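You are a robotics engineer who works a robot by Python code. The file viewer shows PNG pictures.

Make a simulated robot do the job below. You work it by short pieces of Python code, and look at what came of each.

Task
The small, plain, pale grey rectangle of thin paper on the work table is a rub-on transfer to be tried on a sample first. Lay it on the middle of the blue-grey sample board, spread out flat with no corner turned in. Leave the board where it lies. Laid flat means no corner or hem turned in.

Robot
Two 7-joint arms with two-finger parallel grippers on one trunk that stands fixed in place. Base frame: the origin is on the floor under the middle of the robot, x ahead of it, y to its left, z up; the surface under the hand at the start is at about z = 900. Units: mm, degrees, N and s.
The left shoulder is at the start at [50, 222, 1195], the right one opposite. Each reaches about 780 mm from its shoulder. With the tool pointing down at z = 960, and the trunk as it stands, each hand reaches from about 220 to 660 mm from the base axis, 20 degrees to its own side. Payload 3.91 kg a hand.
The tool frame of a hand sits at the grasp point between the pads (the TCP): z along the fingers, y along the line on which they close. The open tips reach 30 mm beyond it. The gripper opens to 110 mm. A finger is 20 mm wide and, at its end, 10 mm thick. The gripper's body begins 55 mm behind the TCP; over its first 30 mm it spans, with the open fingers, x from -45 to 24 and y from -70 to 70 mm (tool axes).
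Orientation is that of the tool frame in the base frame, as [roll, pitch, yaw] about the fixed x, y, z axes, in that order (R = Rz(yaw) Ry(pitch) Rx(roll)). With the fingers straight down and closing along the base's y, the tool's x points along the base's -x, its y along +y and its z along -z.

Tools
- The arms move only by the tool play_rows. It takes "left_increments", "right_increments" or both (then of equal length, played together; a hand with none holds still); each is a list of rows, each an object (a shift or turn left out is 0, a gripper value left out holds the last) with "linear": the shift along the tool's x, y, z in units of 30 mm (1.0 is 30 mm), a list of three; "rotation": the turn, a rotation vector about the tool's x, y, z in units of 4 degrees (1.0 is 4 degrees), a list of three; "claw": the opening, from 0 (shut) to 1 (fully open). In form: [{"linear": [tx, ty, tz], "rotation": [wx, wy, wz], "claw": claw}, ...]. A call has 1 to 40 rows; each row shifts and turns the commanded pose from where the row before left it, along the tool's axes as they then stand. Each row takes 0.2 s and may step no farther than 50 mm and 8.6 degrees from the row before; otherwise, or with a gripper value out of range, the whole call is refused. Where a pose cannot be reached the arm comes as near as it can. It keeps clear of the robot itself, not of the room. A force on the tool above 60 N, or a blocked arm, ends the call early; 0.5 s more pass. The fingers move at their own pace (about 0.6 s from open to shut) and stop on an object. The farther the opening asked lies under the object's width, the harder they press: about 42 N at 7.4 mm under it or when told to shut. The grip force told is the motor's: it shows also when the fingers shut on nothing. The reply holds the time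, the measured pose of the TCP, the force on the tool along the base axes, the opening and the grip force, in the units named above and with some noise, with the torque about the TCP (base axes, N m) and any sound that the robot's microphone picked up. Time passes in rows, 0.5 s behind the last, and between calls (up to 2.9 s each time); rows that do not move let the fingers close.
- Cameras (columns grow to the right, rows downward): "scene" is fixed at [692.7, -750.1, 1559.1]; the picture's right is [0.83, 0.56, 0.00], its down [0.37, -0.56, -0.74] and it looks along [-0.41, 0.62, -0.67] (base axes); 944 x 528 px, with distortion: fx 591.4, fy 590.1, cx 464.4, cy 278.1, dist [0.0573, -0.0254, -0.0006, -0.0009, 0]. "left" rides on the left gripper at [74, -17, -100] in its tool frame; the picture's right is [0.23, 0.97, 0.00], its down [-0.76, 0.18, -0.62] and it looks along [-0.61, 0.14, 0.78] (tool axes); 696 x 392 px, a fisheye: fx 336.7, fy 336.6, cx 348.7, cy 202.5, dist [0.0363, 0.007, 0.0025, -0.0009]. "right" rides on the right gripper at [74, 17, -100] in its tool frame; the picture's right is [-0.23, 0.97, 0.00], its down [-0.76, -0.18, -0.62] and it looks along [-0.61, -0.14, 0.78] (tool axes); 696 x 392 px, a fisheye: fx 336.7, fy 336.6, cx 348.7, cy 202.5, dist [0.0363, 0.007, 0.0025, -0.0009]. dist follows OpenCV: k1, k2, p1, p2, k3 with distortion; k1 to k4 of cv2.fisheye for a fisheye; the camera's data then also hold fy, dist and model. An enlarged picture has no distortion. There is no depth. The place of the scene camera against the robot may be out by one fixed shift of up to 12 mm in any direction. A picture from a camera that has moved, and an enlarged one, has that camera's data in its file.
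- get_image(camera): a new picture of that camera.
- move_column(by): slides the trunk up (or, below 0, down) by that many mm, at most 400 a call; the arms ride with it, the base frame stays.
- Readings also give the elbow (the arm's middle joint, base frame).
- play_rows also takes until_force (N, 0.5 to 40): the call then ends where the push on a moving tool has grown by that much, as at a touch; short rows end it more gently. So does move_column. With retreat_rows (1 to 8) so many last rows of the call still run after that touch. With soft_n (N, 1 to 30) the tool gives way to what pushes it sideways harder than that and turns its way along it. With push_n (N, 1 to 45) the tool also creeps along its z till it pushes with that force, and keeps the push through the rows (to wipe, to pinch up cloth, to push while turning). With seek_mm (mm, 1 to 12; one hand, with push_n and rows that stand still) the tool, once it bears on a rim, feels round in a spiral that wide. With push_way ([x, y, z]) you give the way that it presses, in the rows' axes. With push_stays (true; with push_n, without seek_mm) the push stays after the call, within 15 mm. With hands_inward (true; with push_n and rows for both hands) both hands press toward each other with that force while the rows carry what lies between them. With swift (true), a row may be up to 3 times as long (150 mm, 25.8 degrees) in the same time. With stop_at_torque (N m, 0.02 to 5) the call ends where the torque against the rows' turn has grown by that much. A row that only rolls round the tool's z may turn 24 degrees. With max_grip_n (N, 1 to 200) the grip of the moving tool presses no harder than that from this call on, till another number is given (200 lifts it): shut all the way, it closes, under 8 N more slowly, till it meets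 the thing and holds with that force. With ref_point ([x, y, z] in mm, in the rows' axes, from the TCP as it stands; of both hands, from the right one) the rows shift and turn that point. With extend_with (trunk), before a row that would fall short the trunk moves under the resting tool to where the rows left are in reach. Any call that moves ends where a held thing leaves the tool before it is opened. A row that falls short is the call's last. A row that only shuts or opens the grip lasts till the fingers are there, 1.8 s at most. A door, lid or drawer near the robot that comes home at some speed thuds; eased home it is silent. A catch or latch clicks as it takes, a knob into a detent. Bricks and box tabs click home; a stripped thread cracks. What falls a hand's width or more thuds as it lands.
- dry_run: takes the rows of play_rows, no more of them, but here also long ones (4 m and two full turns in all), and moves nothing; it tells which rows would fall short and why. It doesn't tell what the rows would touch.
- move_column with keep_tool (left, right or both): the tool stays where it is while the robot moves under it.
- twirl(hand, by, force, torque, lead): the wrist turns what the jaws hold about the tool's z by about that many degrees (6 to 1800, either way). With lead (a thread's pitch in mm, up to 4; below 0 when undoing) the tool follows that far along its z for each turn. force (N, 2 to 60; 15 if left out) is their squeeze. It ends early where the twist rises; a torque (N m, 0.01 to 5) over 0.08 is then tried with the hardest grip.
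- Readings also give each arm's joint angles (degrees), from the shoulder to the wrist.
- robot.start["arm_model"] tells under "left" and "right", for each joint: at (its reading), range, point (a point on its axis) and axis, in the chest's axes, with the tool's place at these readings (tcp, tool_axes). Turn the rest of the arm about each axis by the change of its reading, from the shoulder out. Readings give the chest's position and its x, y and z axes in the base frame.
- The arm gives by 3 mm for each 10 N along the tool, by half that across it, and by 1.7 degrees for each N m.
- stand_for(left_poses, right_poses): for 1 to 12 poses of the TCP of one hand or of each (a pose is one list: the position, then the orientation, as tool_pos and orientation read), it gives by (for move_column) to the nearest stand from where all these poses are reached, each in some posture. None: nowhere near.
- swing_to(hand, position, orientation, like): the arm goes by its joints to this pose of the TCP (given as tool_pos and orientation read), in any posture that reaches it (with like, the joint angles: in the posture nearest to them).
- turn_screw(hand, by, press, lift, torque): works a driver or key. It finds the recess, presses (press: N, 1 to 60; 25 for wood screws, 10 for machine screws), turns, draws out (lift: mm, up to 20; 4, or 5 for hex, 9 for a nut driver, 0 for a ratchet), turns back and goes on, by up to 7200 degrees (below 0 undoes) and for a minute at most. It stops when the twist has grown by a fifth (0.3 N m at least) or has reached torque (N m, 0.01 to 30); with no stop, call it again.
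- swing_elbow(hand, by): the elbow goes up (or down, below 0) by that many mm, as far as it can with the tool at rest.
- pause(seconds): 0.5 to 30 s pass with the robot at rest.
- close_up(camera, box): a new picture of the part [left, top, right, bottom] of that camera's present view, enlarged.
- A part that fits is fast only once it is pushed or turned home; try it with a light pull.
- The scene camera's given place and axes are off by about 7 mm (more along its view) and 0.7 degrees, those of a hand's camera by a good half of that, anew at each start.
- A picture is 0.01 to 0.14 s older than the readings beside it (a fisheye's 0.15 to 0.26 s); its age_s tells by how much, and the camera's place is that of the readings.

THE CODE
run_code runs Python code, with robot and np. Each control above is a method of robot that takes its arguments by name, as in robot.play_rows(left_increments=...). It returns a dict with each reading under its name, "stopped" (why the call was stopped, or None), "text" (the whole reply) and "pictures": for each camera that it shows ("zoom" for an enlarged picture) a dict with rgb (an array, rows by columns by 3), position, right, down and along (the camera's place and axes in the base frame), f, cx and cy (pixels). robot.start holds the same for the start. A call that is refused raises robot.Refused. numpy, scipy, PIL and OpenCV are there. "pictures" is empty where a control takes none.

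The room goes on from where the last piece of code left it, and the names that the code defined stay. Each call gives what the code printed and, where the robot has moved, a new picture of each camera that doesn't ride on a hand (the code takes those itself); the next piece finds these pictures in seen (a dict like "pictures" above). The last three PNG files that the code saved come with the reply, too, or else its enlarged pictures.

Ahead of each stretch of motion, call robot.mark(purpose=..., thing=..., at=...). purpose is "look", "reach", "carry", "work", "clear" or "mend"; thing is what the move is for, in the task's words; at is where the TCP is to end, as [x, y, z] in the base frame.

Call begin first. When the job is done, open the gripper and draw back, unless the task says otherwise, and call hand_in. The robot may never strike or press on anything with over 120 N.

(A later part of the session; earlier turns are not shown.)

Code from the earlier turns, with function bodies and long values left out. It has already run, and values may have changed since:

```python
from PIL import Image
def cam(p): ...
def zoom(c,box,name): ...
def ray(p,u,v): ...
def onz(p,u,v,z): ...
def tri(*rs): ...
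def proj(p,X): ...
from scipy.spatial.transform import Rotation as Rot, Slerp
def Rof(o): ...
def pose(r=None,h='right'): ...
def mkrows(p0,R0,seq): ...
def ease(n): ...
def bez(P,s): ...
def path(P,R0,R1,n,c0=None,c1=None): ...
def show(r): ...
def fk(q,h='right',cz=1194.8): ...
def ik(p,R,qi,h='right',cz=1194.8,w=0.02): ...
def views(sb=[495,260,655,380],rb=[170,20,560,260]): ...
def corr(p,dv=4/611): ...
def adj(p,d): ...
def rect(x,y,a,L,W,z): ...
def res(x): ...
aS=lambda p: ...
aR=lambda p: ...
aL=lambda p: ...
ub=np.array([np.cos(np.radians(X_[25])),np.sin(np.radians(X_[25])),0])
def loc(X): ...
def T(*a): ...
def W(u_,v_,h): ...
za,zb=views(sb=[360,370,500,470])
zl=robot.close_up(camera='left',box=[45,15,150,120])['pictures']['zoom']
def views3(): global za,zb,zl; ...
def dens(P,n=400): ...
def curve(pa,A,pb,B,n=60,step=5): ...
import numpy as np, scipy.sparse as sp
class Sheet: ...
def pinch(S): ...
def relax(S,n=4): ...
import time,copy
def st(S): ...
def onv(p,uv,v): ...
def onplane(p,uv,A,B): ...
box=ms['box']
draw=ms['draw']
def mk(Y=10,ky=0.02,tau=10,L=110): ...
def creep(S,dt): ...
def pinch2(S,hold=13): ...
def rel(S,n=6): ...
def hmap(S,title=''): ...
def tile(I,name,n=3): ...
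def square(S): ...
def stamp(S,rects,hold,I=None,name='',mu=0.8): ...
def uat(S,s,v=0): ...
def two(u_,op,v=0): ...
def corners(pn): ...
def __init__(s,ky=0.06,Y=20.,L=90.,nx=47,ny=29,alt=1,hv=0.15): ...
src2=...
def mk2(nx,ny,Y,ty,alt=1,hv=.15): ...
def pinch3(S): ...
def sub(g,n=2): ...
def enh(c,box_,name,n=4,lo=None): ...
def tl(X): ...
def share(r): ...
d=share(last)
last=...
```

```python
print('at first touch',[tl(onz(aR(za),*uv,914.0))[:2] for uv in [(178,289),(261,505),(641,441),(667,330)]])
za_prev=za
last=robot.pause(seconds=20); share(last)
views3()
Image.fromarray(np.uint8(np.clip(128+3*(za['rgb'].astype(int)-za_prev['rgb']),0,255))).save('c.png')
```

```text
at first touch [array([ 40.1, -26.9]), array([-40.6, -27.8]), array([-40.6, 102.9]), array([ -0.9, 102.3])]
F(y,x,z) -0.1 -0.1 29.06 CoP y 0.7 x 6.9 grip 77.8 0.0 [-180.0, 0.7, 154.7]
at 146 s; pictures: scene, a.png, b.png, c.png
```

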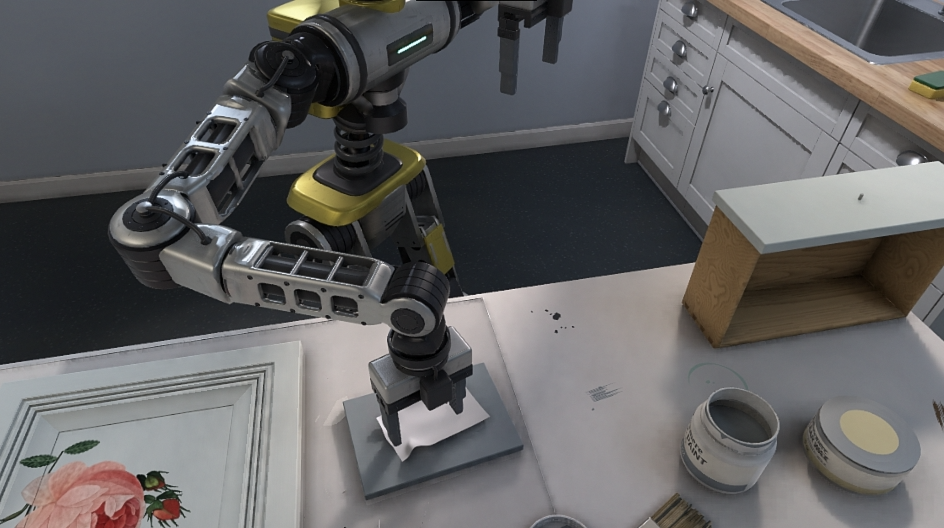

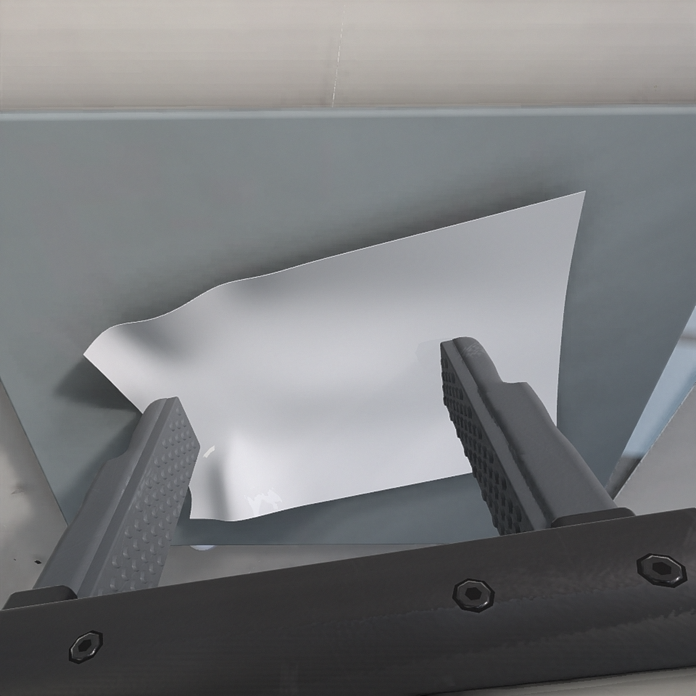

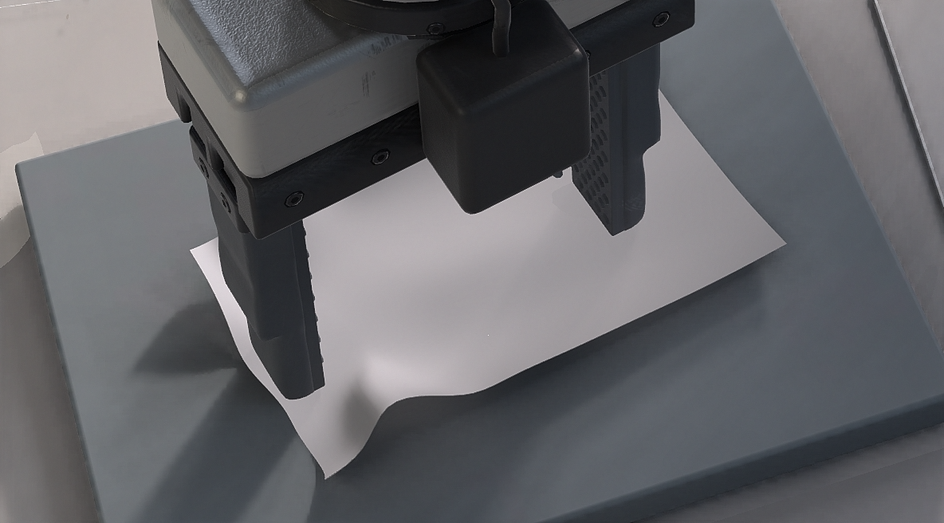

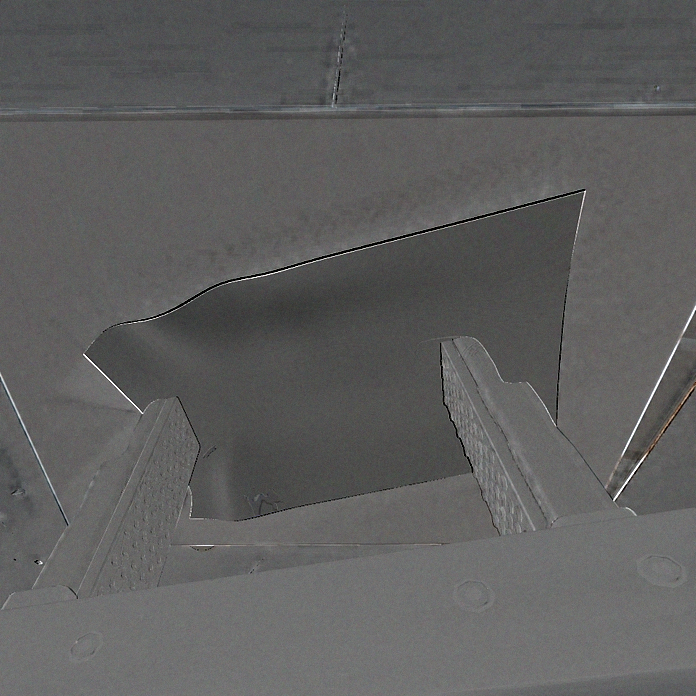

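```python
p0,R0=pose()
c0=W(3.2,1.5,0); c0[2]=p0[2]; c1=W(1.5,0,0); c1[2]=p0[2]
rz=Rot.from_euler('z',-13.5,degrees=True)
tg=c1+rz.apply(p0-c0)
robot.mark(purpose='work',thing='slide the rub-on transfer paper to the middle of the board',at=tg.tolist())
last=robot.play_rows(right_increments=[{'linear':[0,0,-3.3/30]}]*2); share(last)
p0,R0=pose(); tg[2]=p0[2]
last=robot.play_rows(right_increments=mkrows(p0,R0,[(p0,R0,None)]+path([p0,tg],R0,rz*R0,6)),push_n=8); share(last)
p0,R0=pose(); print(loc(p0))
seq=[(p0+[0,0,h]+ub*d,R0,None) for h,d in ((2,0),(5,0),(9,0),(14,0.5),(20,2),(26,4),(31,6),(34,7))]
robot.mark(purpose='clear',thing='rub-on transfer paper',at=seq[-1][0].tolist())
last=robot.play_rows(right_increments=mkrows(p0,R0,seq)); show(last); print(loc(pose()[0]))
views3()
```

```text
F(y,x,z) -0.0 -1.7 17.4 CoP y 1.8 x 8.7 grip 78.8 0.1 [179.9, 0.6, 154.7]
F(y,x,z) -0.7 1.4 7.4 CoP y 29.8 x -5.0 grip 79.3 0.0 [180.0, 0.1, 142.0]
[-8.1  0.4 28.9]
stopped None
clock 150.7
right_tool_pos [422.3, -409.0, 973.4]
right_orientation [-179.5, 0.0, 141.8]
right_contact_force [-0.3, -0.3, 0.6]
right_wrist_torque [0.0, 0.01, 0.0]
right_grip_width 79.4
right_finger_force 0.1
right_joint angles [61.3, 72.0, -60.8, 97.0, -98.4, 93.1, -119.3]
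right_elbow [148.7, -500.3, 1151.5]
[-2.5 -0.1 59.7]
at 151 s; pictures: scene, a.png, b.png, c.png
```

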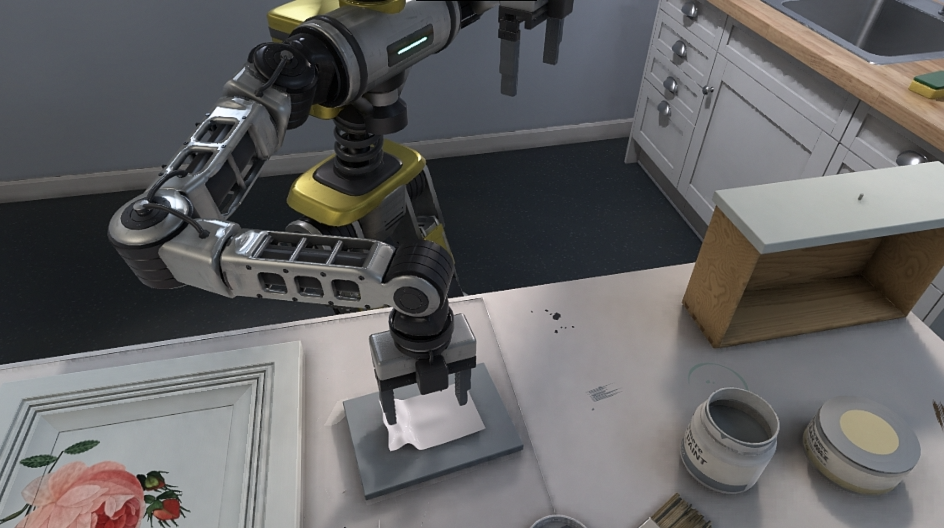

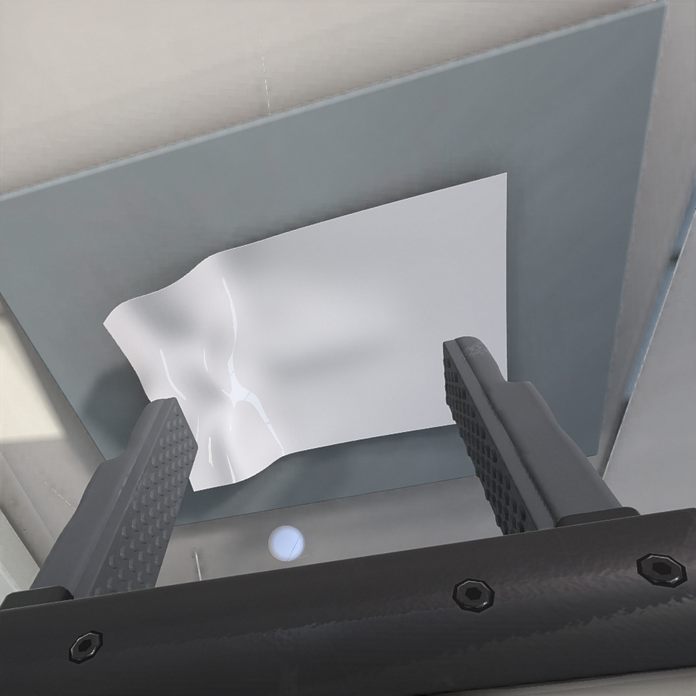

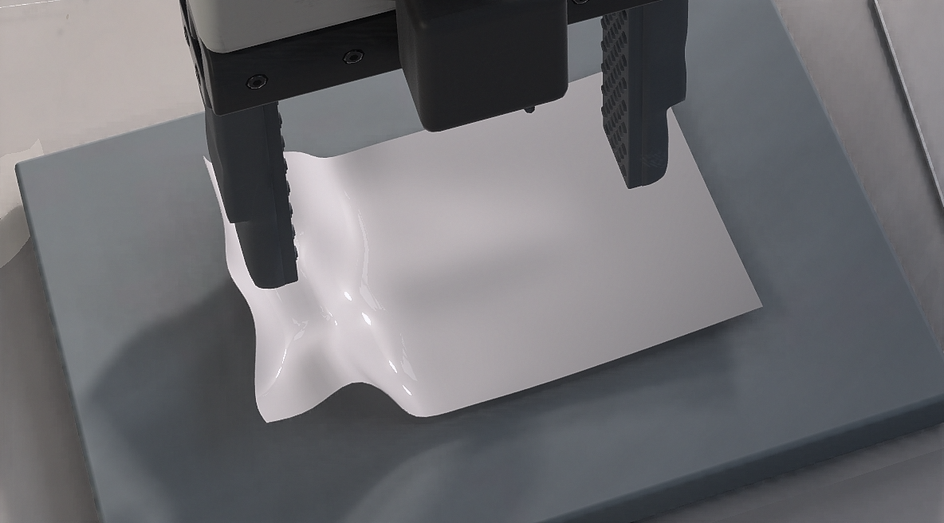

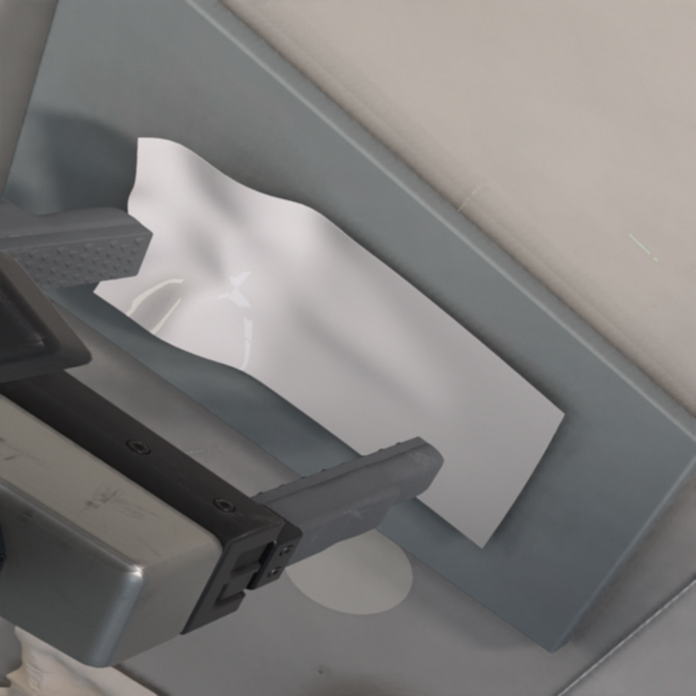

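```python
corners({'NL':dict(l=(566,414),r=(507,172)),'FL':dict(s=(763,307),l=(482,548)),'NS':dict(s=(203,156),l=(138,138),r=(103,323)),'FS':dict(s=(267,423),l=(94,292),r=(194,491)),
'nval':dict(s=(328,157),l=(308,207),r=(212,254)),'fval':dict(s=(422,417),l=(245,371),r=(285,455))})
z11=zoom('right',[205,70,400,215],'a.png')
zs11=zoom('scene',[372,390,472,460],'b.png')
sA=zoom('scene',[240,340,440,528],'c.png')
```

```text
NL (array([60.7, 43.6,  7.8]), [1.0, 1.0])
FL (array([ 61.2, -36.7,   7.3]), [0.5, 0.5])
NS (array([-56.5,  35.4,  27.7]), [0.4, 1.2, 0.8])
FS (array([-59.2, -35.8,  20.4]), [0.2, 1.1, 0.8])
nval (array([-25.6,  41.1,   6.1]), [0.8, 1.9, 1.3])
fval (array([-24. , -37.2,   6.1]), [0.5, 1.5, 0.9])
a.png 3.25 times; it has an f, cx and cy of its own {'position': array([ 375.5, -350.2, 1072.9]), 'right': array([ 0.8,  0.6, -0. ]), 'down': array([ 0.5, -0.6,  0.6]), 'along': array([ 0.4, -0.5, -0.8]), 'f': 1095.5, 'cx': 519.7, 'cy': 566.2, 'age_s': 0.162} (696, 696, 3)
b.png 7.51 times; it has an f, cx and cy of its own {'position': array([ 692.7, -750.1, 1559.1]), 'right': array([0.8, 0.6, 0. ]), 'down': array([ 0.4, -0.6, -0.7]), 'along': array([-0.4,  0.6, -0.7]), 'f': 4441.0, 'cx': 788.9, 'cy': -839.5, 'age_s': 0.096} (523, 944, 3)
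c.png 2.80 times; it has an f, cx and cy of its own {'position': array([ 692.7, -750.1, 1559.1]), 'right': array([0.8, 0.6, 0. ]), 'down': array([ 0.4, -0.6, -0.7]), 'along': array([-0.4,  0.6, -0.7]), 'f': 1655.9, 'cx': 817.0, 'cy': -172.3, 'age_s': 0.096} (523, 944, 3)
at 151 s; pictures: a.png, b.png, c.png
```

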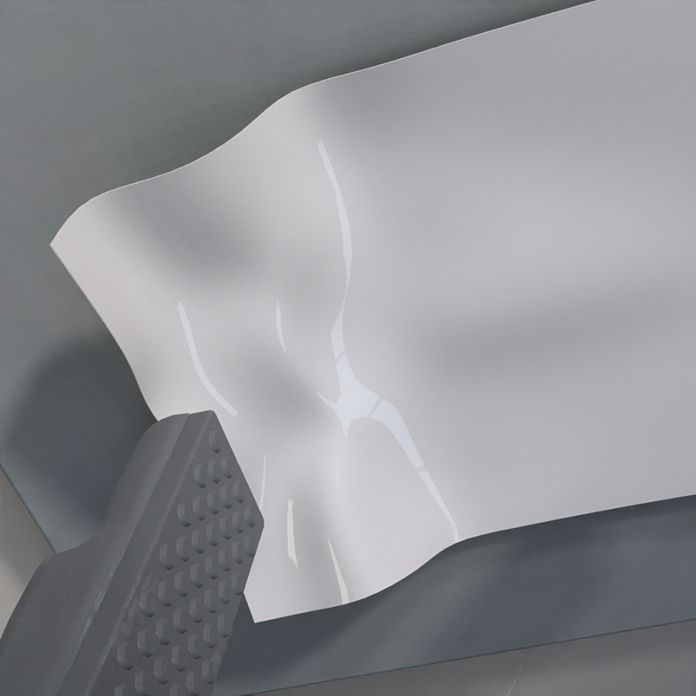

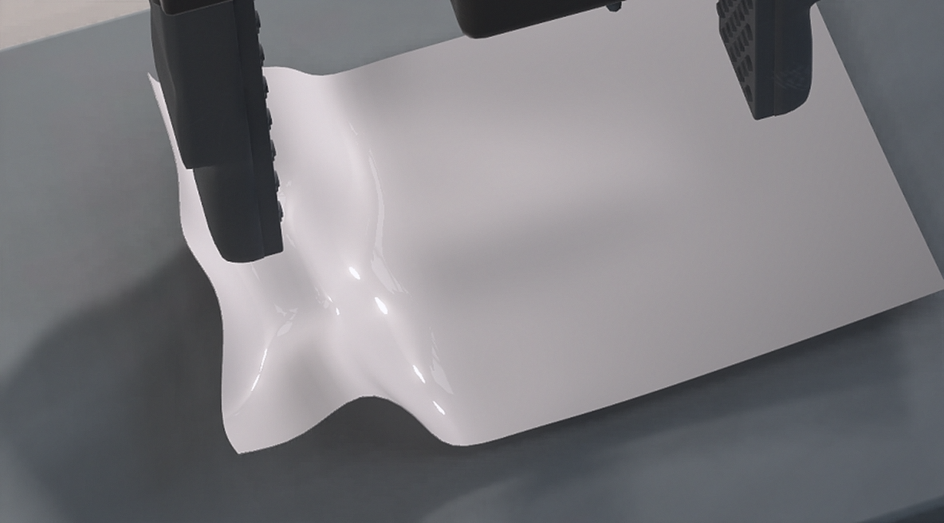

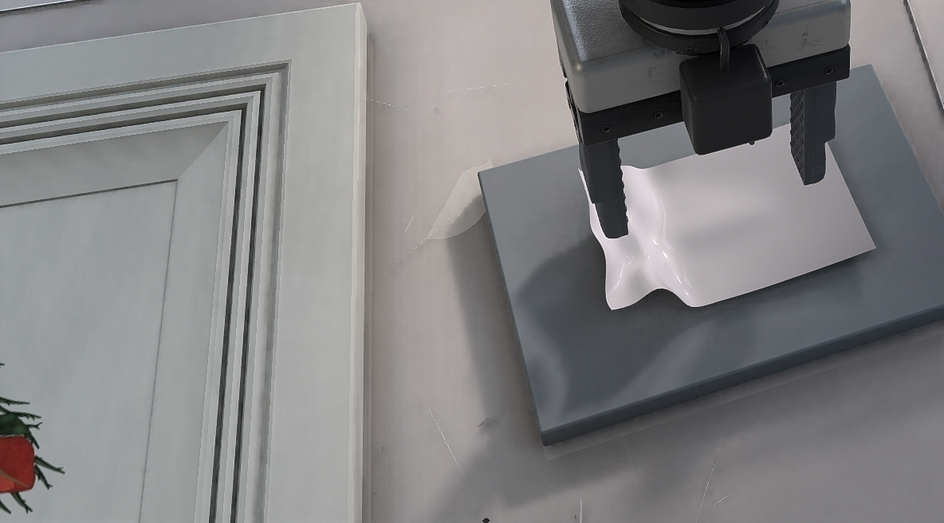

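```python
src3=src2.replace("e=.5*s.Y*r@r+","rc=np.clip(r,-s.ry,s.ry); rm=rc+s.hm*(r-rc); e=s.Y*(rc*(r-.5*rc)+.5*s.hm*(r-rc)**2).sum()+")
src3=src3.replace("(s.Y*r[:,None]*Je)","(s.Y*rm[:,None]*Je)").replace("(s.Y*Je[:,s.ie[1]]","((s.Y*np.where(np.abs(r)>s.ry,rm/np.where(r==0,1,r),1))[:,None]*Je[:,s.ie[1]]")
src3=src3.replace("s.t0+=de-np.clip(de,-s.ty,s.ty)","""ex=de-np.clip(de,-s.ty,s.ty); s.t0+=ex*(1-s.hv); s.ty=s.ty+np.abs(ex)*s.hv
        r=np.linalg.norm(x[s.E[:,0]]-x[s.E[:,1]],axis=1)-s.l0; ex=r-np.clip(r,-s.ry,s.ry); s.l0=s.l0+ex*(1-s.hm); s.ry=s.ry+np.abs(ex)*s.hm""")
src3=src3.replace("c,h,r=b[:3]; p=x-c;","c,h,r=b[:3]; Rm=b[5] if len(b)>5 else np.eye(3); p=(x-c)@Rm;").replace("return d,N","return d,N@Rm.T")
m3={}; exec(src3,m3)
def mk3(Y,ky,hv,ey,hm,nx=33,ny=21):
    S=m3['Sheet'](ky=ky,Y=Y,L=120,nx=nx,ny=ny,alt=1,hv=hv); S.kc=3.; S.tc=S.ty; S.tau=1e9; S.ry=S.l0*ey; S.hm=hm; return S
def lens(S): g=S.grid(); return [round(np.linalg.norm(np.diff(g[:,j],axis=0),axis=1).sum(),1) for j in (0,S.ny//2)]
L=[];SS={};t=time.time()
for key in [(8,0.04,0.3,1,1),(8,0.04,0.3,0.005,0.3),(20,0.02,0.25,0.003,0.1),(20,0.02,0.25,0.003,0.25),(40,0.03,0.15,0.002,0.15)]:
    S=mk3(*key); pinch3(S); L.append((f'{key} pinch '+st(S),sub(S.grid(),1))); rel(S,6); L.append((f'{key} free '+st(S)+str(lens(S)),sub(S.grid(),1))); SS[key]=S
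draw(L,'a.png'); print(time.time()-t,[lens(S) for S in SS.values()])
```

```text
8.375735521316528 [[np.float64(129.5), np.float64(129.5)], [np.float64(129.5), np.float64(129.6)], [np.float64(129.5), np.float64(129.6)], [np.float64(129.5), np.float64(129.5)], [np.float64(129.5), np.float64(129.5)]]
at 151 s; pictures: a.png
```

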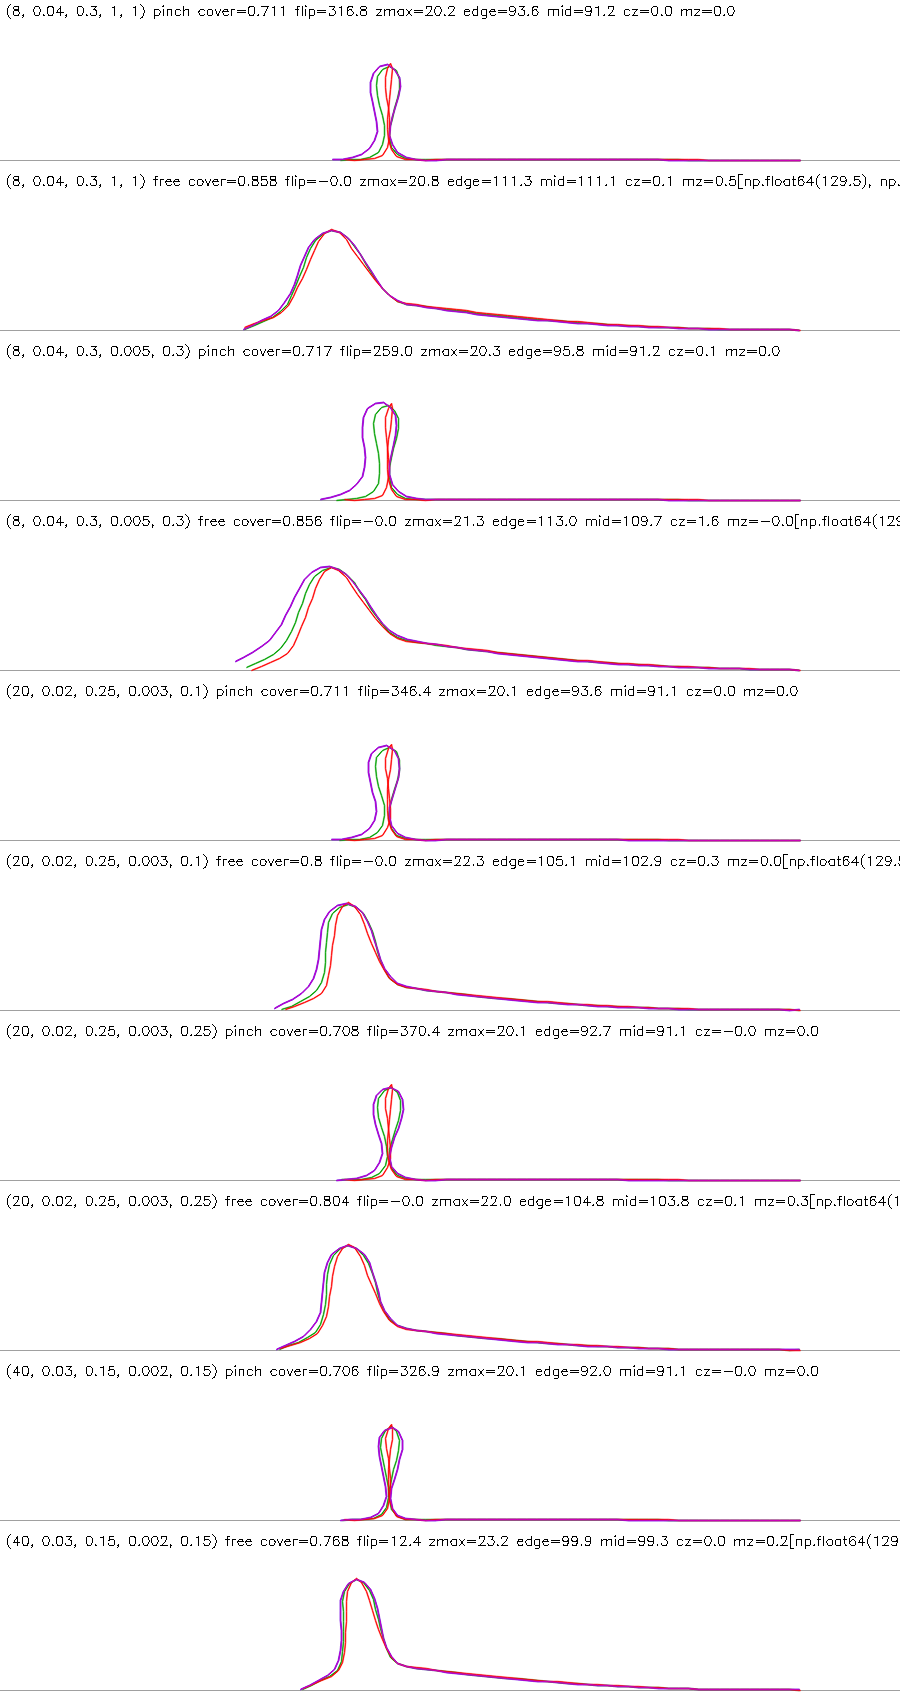

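```python
def defect(S,delta,s0=28,ss=9,sv=16):
    d=S.m[S.E[:,0]]-S.m[S.E[:,1]]; c=(S.m[S.E[:,0]]+S.m[S.E[:,1]])/2
    e=-delta*np.exp(-.5*((c[:,0]-s0)/ss)**2)/(ss*2.5066)*np.exp(-.5*((c[:,1]+2)/sv)**2); d2=d.copy(); d2[:,0]*=1+e
    S.l0=S.l0*np.linalg.norm(d2,axis=1)/np.linalg.norm(d,axis=1)
t=time.time(); I=[]; MS={}
for key in [(15,0.04,0.3,1,1),(15,0.025,0.25,0.01,0.3)]:
    S=mk3(*key); defect(S,6); pinch3(S); rel(S,6); square(S); I.append(hmap(S,str(key)))
    stamp(S,two(uat(S,28),0),3); I.append(hmap(S,'centre')); stamp(S,two(uat(S,28,28),50),8,I,'arch'); stamp(S,two(uat(S,45,20)+5,30),5,I,'valley'); MS[key]=S; print(lens(S))
tile(I,'a.png',3); print(time.time()-t)
```

```text
[np.float64(129.2), np.float64(123.6)]
[np.float64(129.2), np.float64(126.4)]
11.38392424583435
at 151 s; pictures: a.png
```

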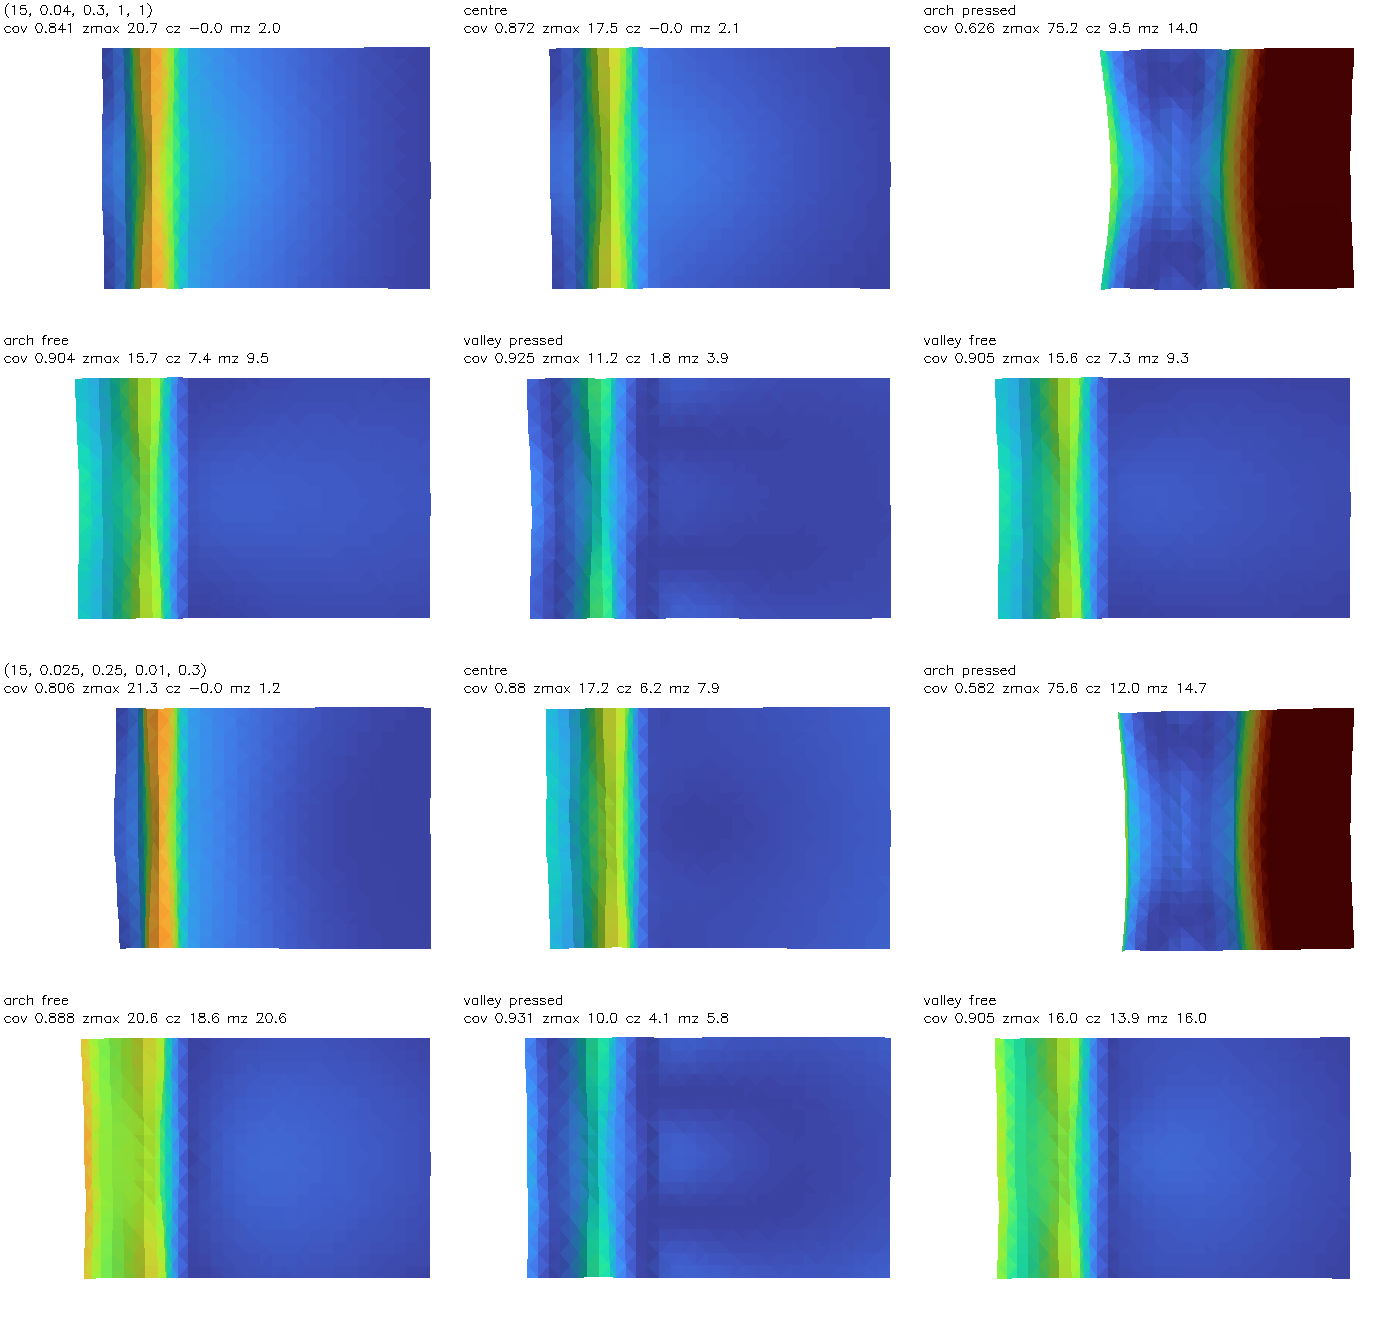

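```python
t=time.time(); I=[]
for key,df in [((150,0.2,0.2,1,1),(8,28,6,13)),((150,0.07,0.25,1,1),(8,28,6,13))]:
    S=mk3(*key); S.kc=10; defect(S,*df); pinch3(S); rel(S,10); square(S); I.append(hmap(S,str(key)))
    stamp(S,two(uat(S,28),0),3); I.append(hmap(S,'centre')); stamp(S,two(uat(S,28,28),50),8,I,'arch'); stamp(S,two(uat(S,45,20)+5,30),5,I,'valley'); MS[key]=S; print(lens(S))
tile(I,'a.png',3); print(time.time()-t)
```

```text
[np.float64(129.4), np.float64(121.6)]
[np.float64(129.4), np.float64(121.6)]
13.418364763259888
at 151 s; pictures: a.png
```

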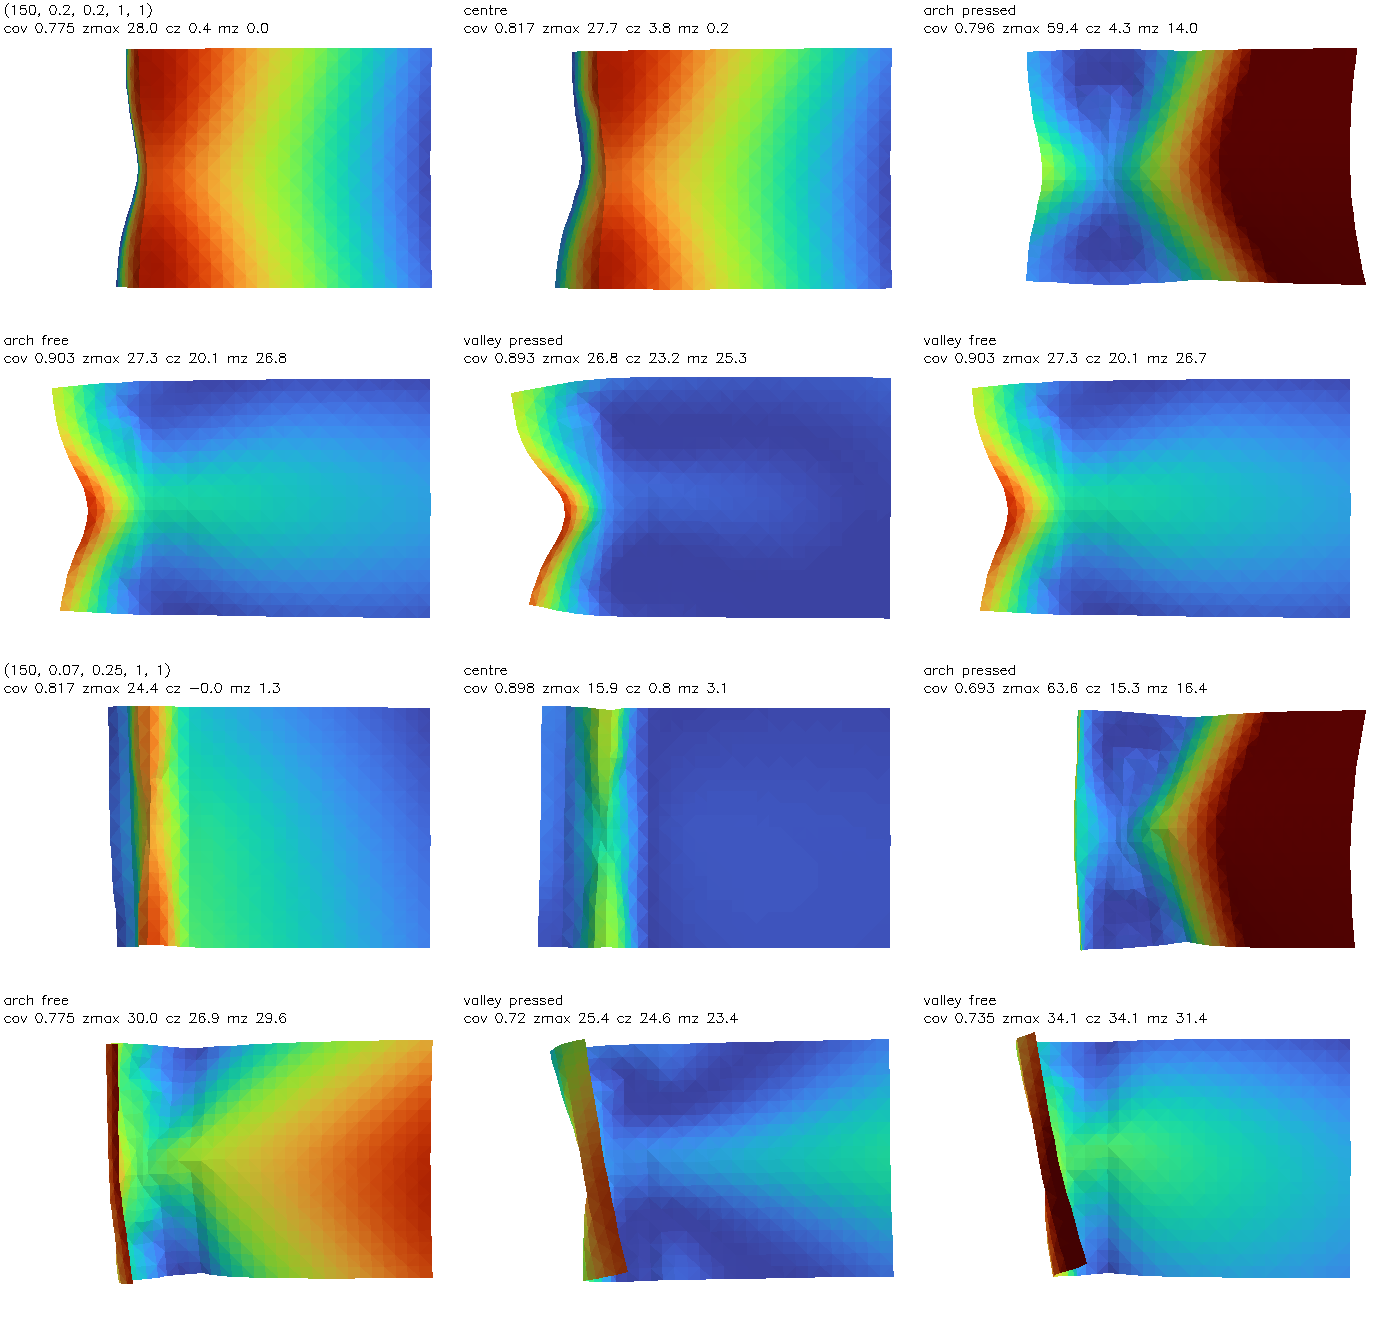

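```python
def mk4(Y,ty,hv,alt=1):
    S=m3['Sheet'](ky=1,Y=Y,L=120,nx=17,ny=11,alt=alt,hv=hv); S.kc=5.; S.ty=np.full(len(S.ty),np.radians(ty)); S.tc=S.ty; S.tau=1e9; S.ry=S.l0*10; S.hm=1; S.l00=S.l0.copy(); return S
def crush(S,prof):
    w=8.094-np.interp(np.abs(S.m[:,1]),[0,8,16,24,32,40],prof); a,b=S.E.T
    k=(np.minimum(a,b)//11==3)&(np.maximum(a,b)//11==4); S.l0=S.l00.copy()
    S.l0[k]=np.sqrt(w[a[k]]*w[b[k]]+(S.m[a[k],1]-S.m[b[k],1])**2)
def smap(S,title=''):
    Q=copy.copy(S); g=sub(S.grid(),1); Q.nx,Q.ny=g.shape[:2]; Q.x=g.reshape(-1,3); Q.F=MS[(15,0.04,0.3,1,1)].F; Q.stats=S.stats; return hmap0(Q,title)
if 'hmap0' not in globals(): hmap0=hmap
hmap=lambda S,t='': smap(S,t) if S.nx==17 else hmap0(S,t)
t=time.time(); I=[]; L=[]
for key in [(10,25,0.05),(10,35,0.02),(40,25,0.05)]:
    S=mk4(*key); crush(S,[6.5,6.5,3,1,0,0]); pinch3(S); L.append((f'{key} pinch '+st(S),sub(S.grid()))); rel(S,10); square(S); I.append(hmap(S,str(key))); L.append((f'{key} free '+st(S),sub(S.grid())))
    stamp(S,two(uat(S,28),0),3); I.append(hmap(S,'centre')); stamp(S,two(uat(S,28,28),50),8,I,'arch'); stamp(S,two(uat(S,45,20)+2,30),5,I,'valley'); MS[key]=S
tile(I,'a.png',3); draw(L,'b.png'); print(time.time()-t)
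```

```text
8.45128870010376
at 151 s; pictures: a.png, b.png
```

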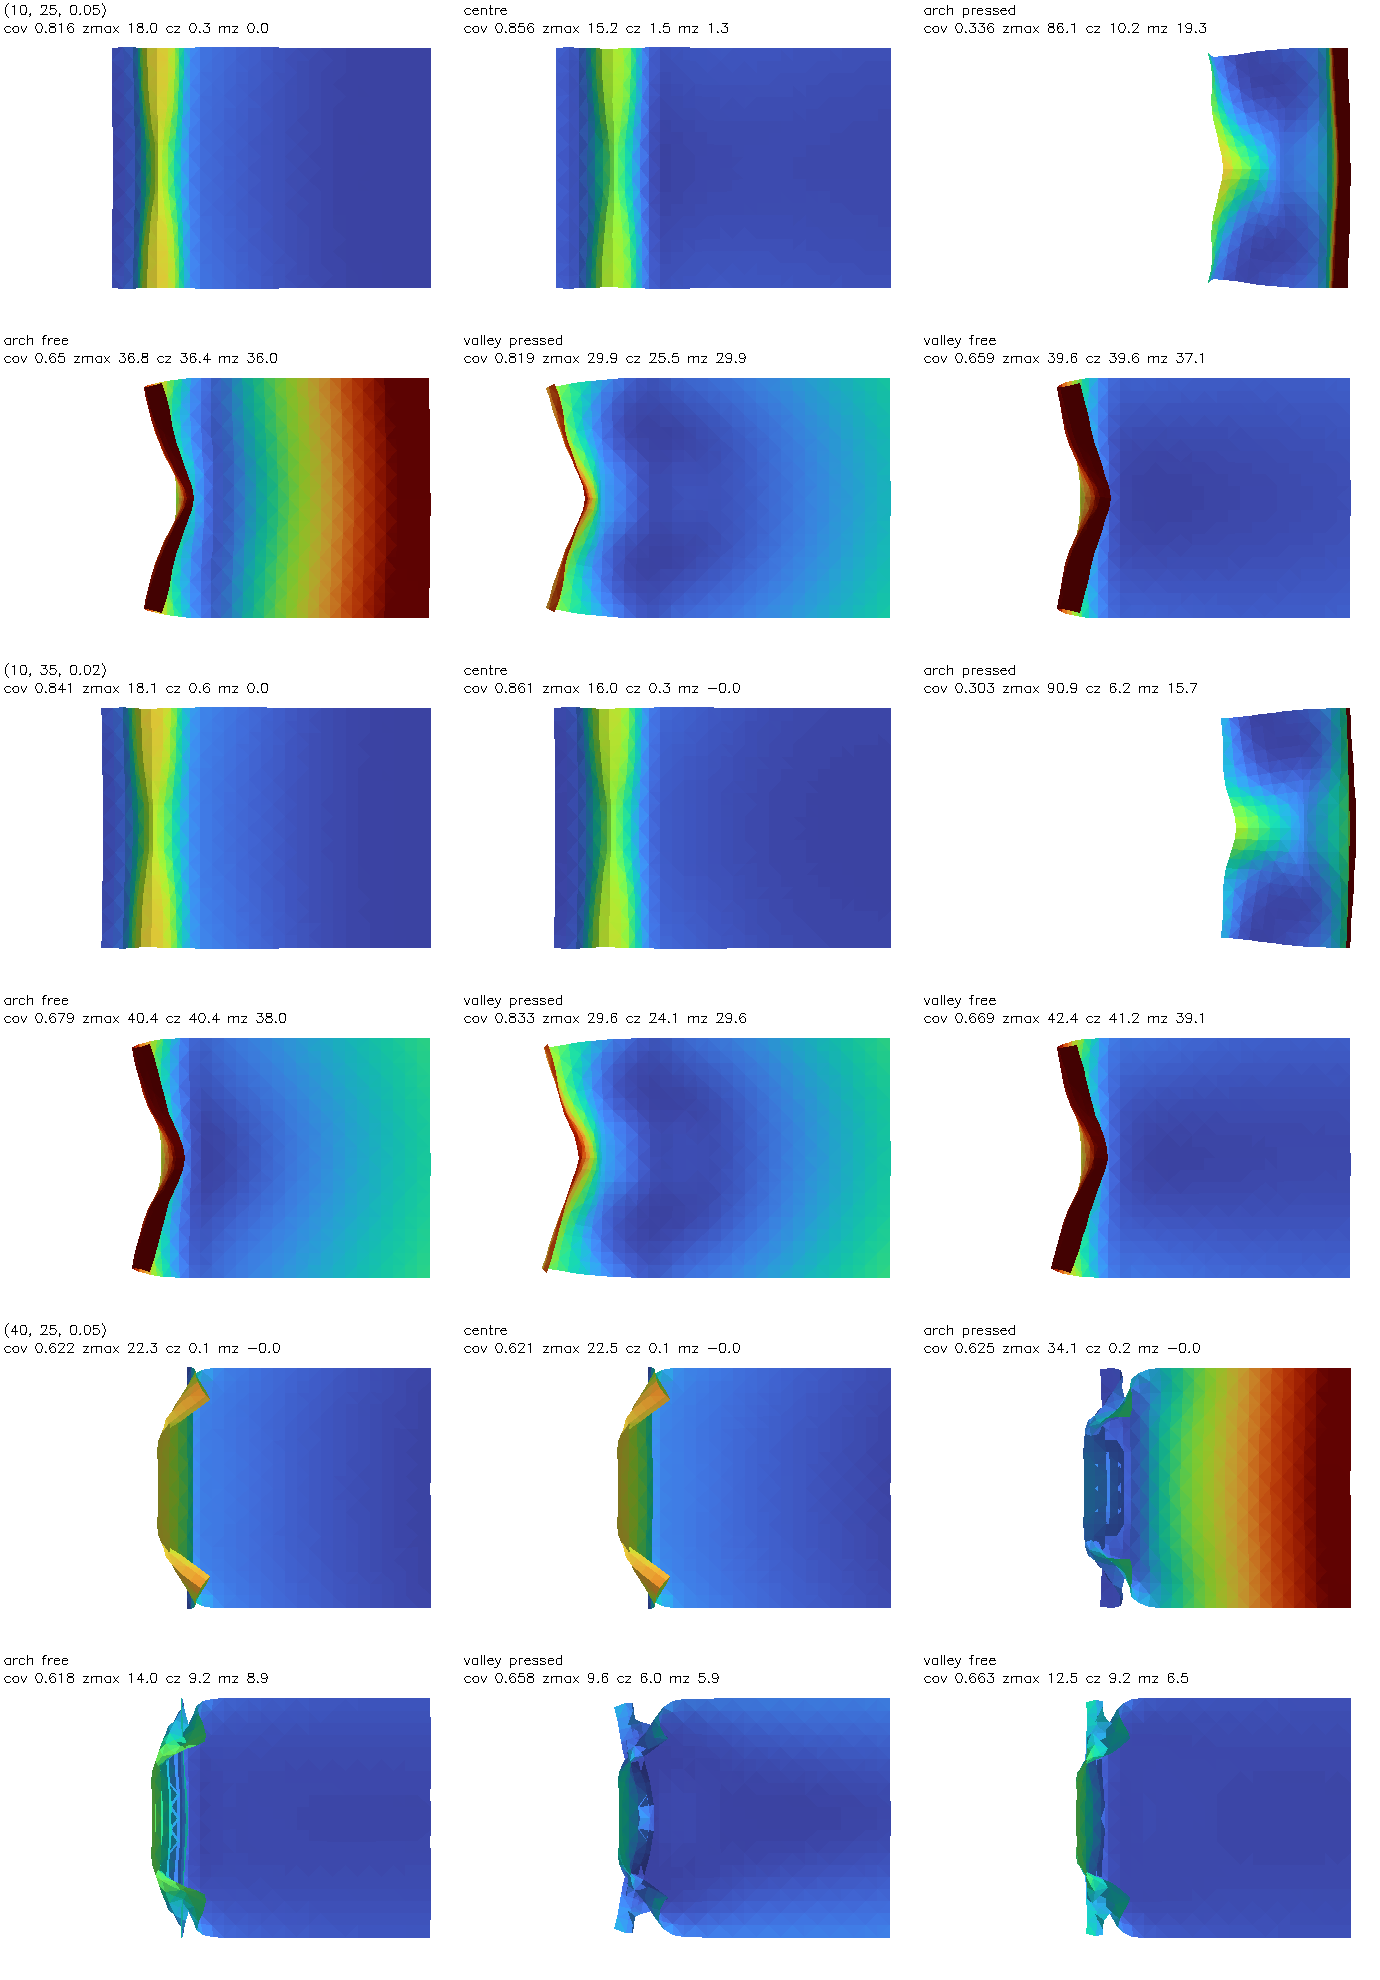

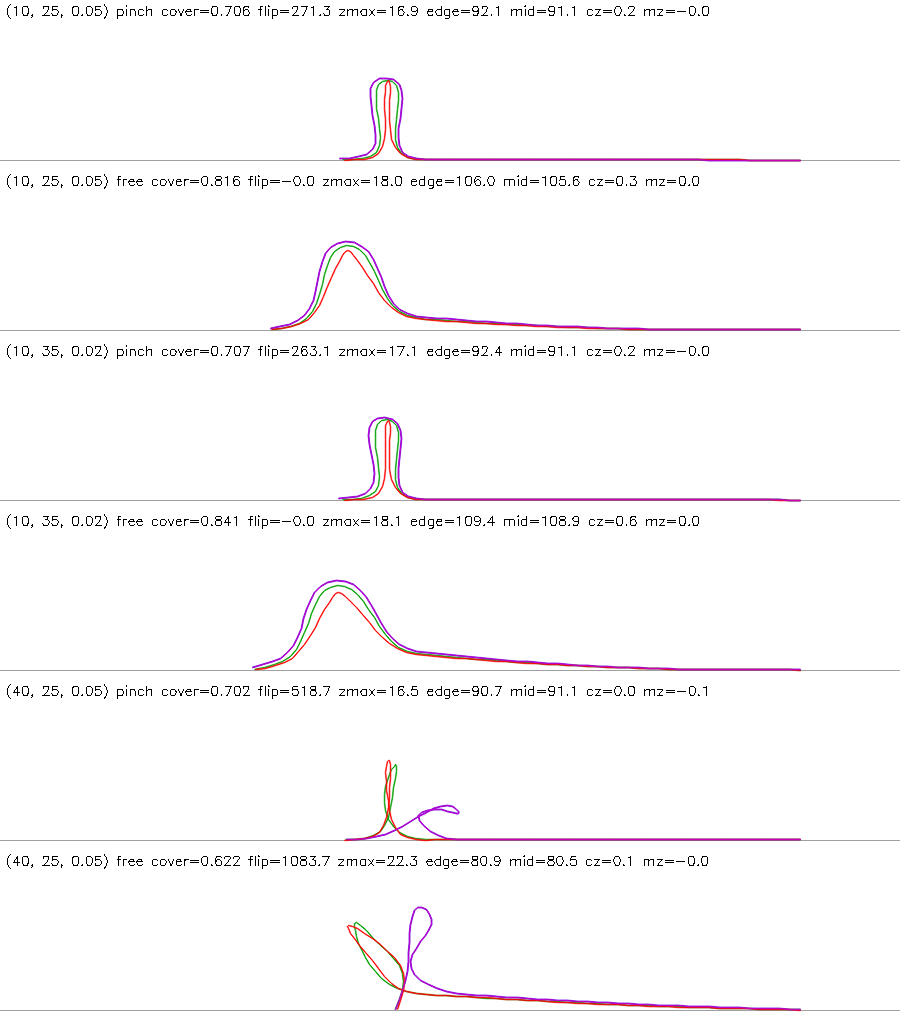

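```python
def lane(S,v=0,I=None,name='lane'):
    # hold at s=92, stroke to the short end
    h=uat(S,92); e=uat(S,56); I_=None
    for z in np.linspace(8,0.05,8): S.step([box(h,h+9,v-10,v+10,z,mu=0),box(e-9,e,v-10,v+10,z+.5,mu=0,r=3)],it=6)
    m=S.Wm@S.m; k=np.where((m[:,0]>92)&(m[:,0]<101)&(abs(m[:,1]-v)<9))[0]; P=(S.Wm@S.x)[k]
    for x_ in np.arange(e,8,-1.): S.step([box(x_-9,x_,v-10,v+10,.4,mu=0,r=3)],(k,P),it=6)
    if I is not None: I.append(hmap(S,name+' held'))
    for b in np.arange(1,36,2.): S.step([box(x_-9,x_+15,v-10,v+10,b,mu=0)],it=5)
    rel(S,6); square(S)
    if I is not None: I.append(hmap(S,name+' free'))
t=time.time(); I=[];L=[]
for key in [(10,40,0.02),(25,45,0.02)]:
    S=mk4(10,*key[1:]); crush(S,[6.5,6.5,3,1,0,0]); pinch3(S); rel(S,10); S.Y=key[0]; rel(S,4); square(S)
    lane(S,0,I); stamp(S,two(uat(S,28,28),50),8); I.append(hmap(S,'arch')); stamp(S,two(uat(S,45,20)+2,54),5); stamp(S,two(uat(S,47,20)+4,30),5); I.append(hmap(S,'valley'))
    crush(S,[3.8,3.8,2,.7,0,0]); lane(S,0,I); MS[key]=S; L.append((f'{key} free '+st(S),sub(S.grid())))
tile(I,'a.png',3); draw(L,'b.png'); print(time.time()-t)
print(np.array([onv(aS(zb),uv,-36.7) for uv in [(267,423),(295,417),(320,402),(340,388),(360,382),(380,390),(400,408),(420,417),(445,414),(600,364),(763,307)]]))
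```

```text
8.416743993759155
[[-59.1 -36.7  21.7]
 [-52.6 -36.7  20.7]
 [-46.6 -36.7  23.7]
 [-41.7 -36.7  26.9]
 [-37.  -36.7  26.8]
 [-32.6 -36.7  21.2]
 [-28.3 -36.7  11.3]
 [-23.8 -36.7   5. ]
 [-17.9 -36.7   3. ]
 [ 20.4 -36.7   4. ]
 [ 61.7 -36.7   7. ]]
at 151 s; pictures: a.png, b.png
```

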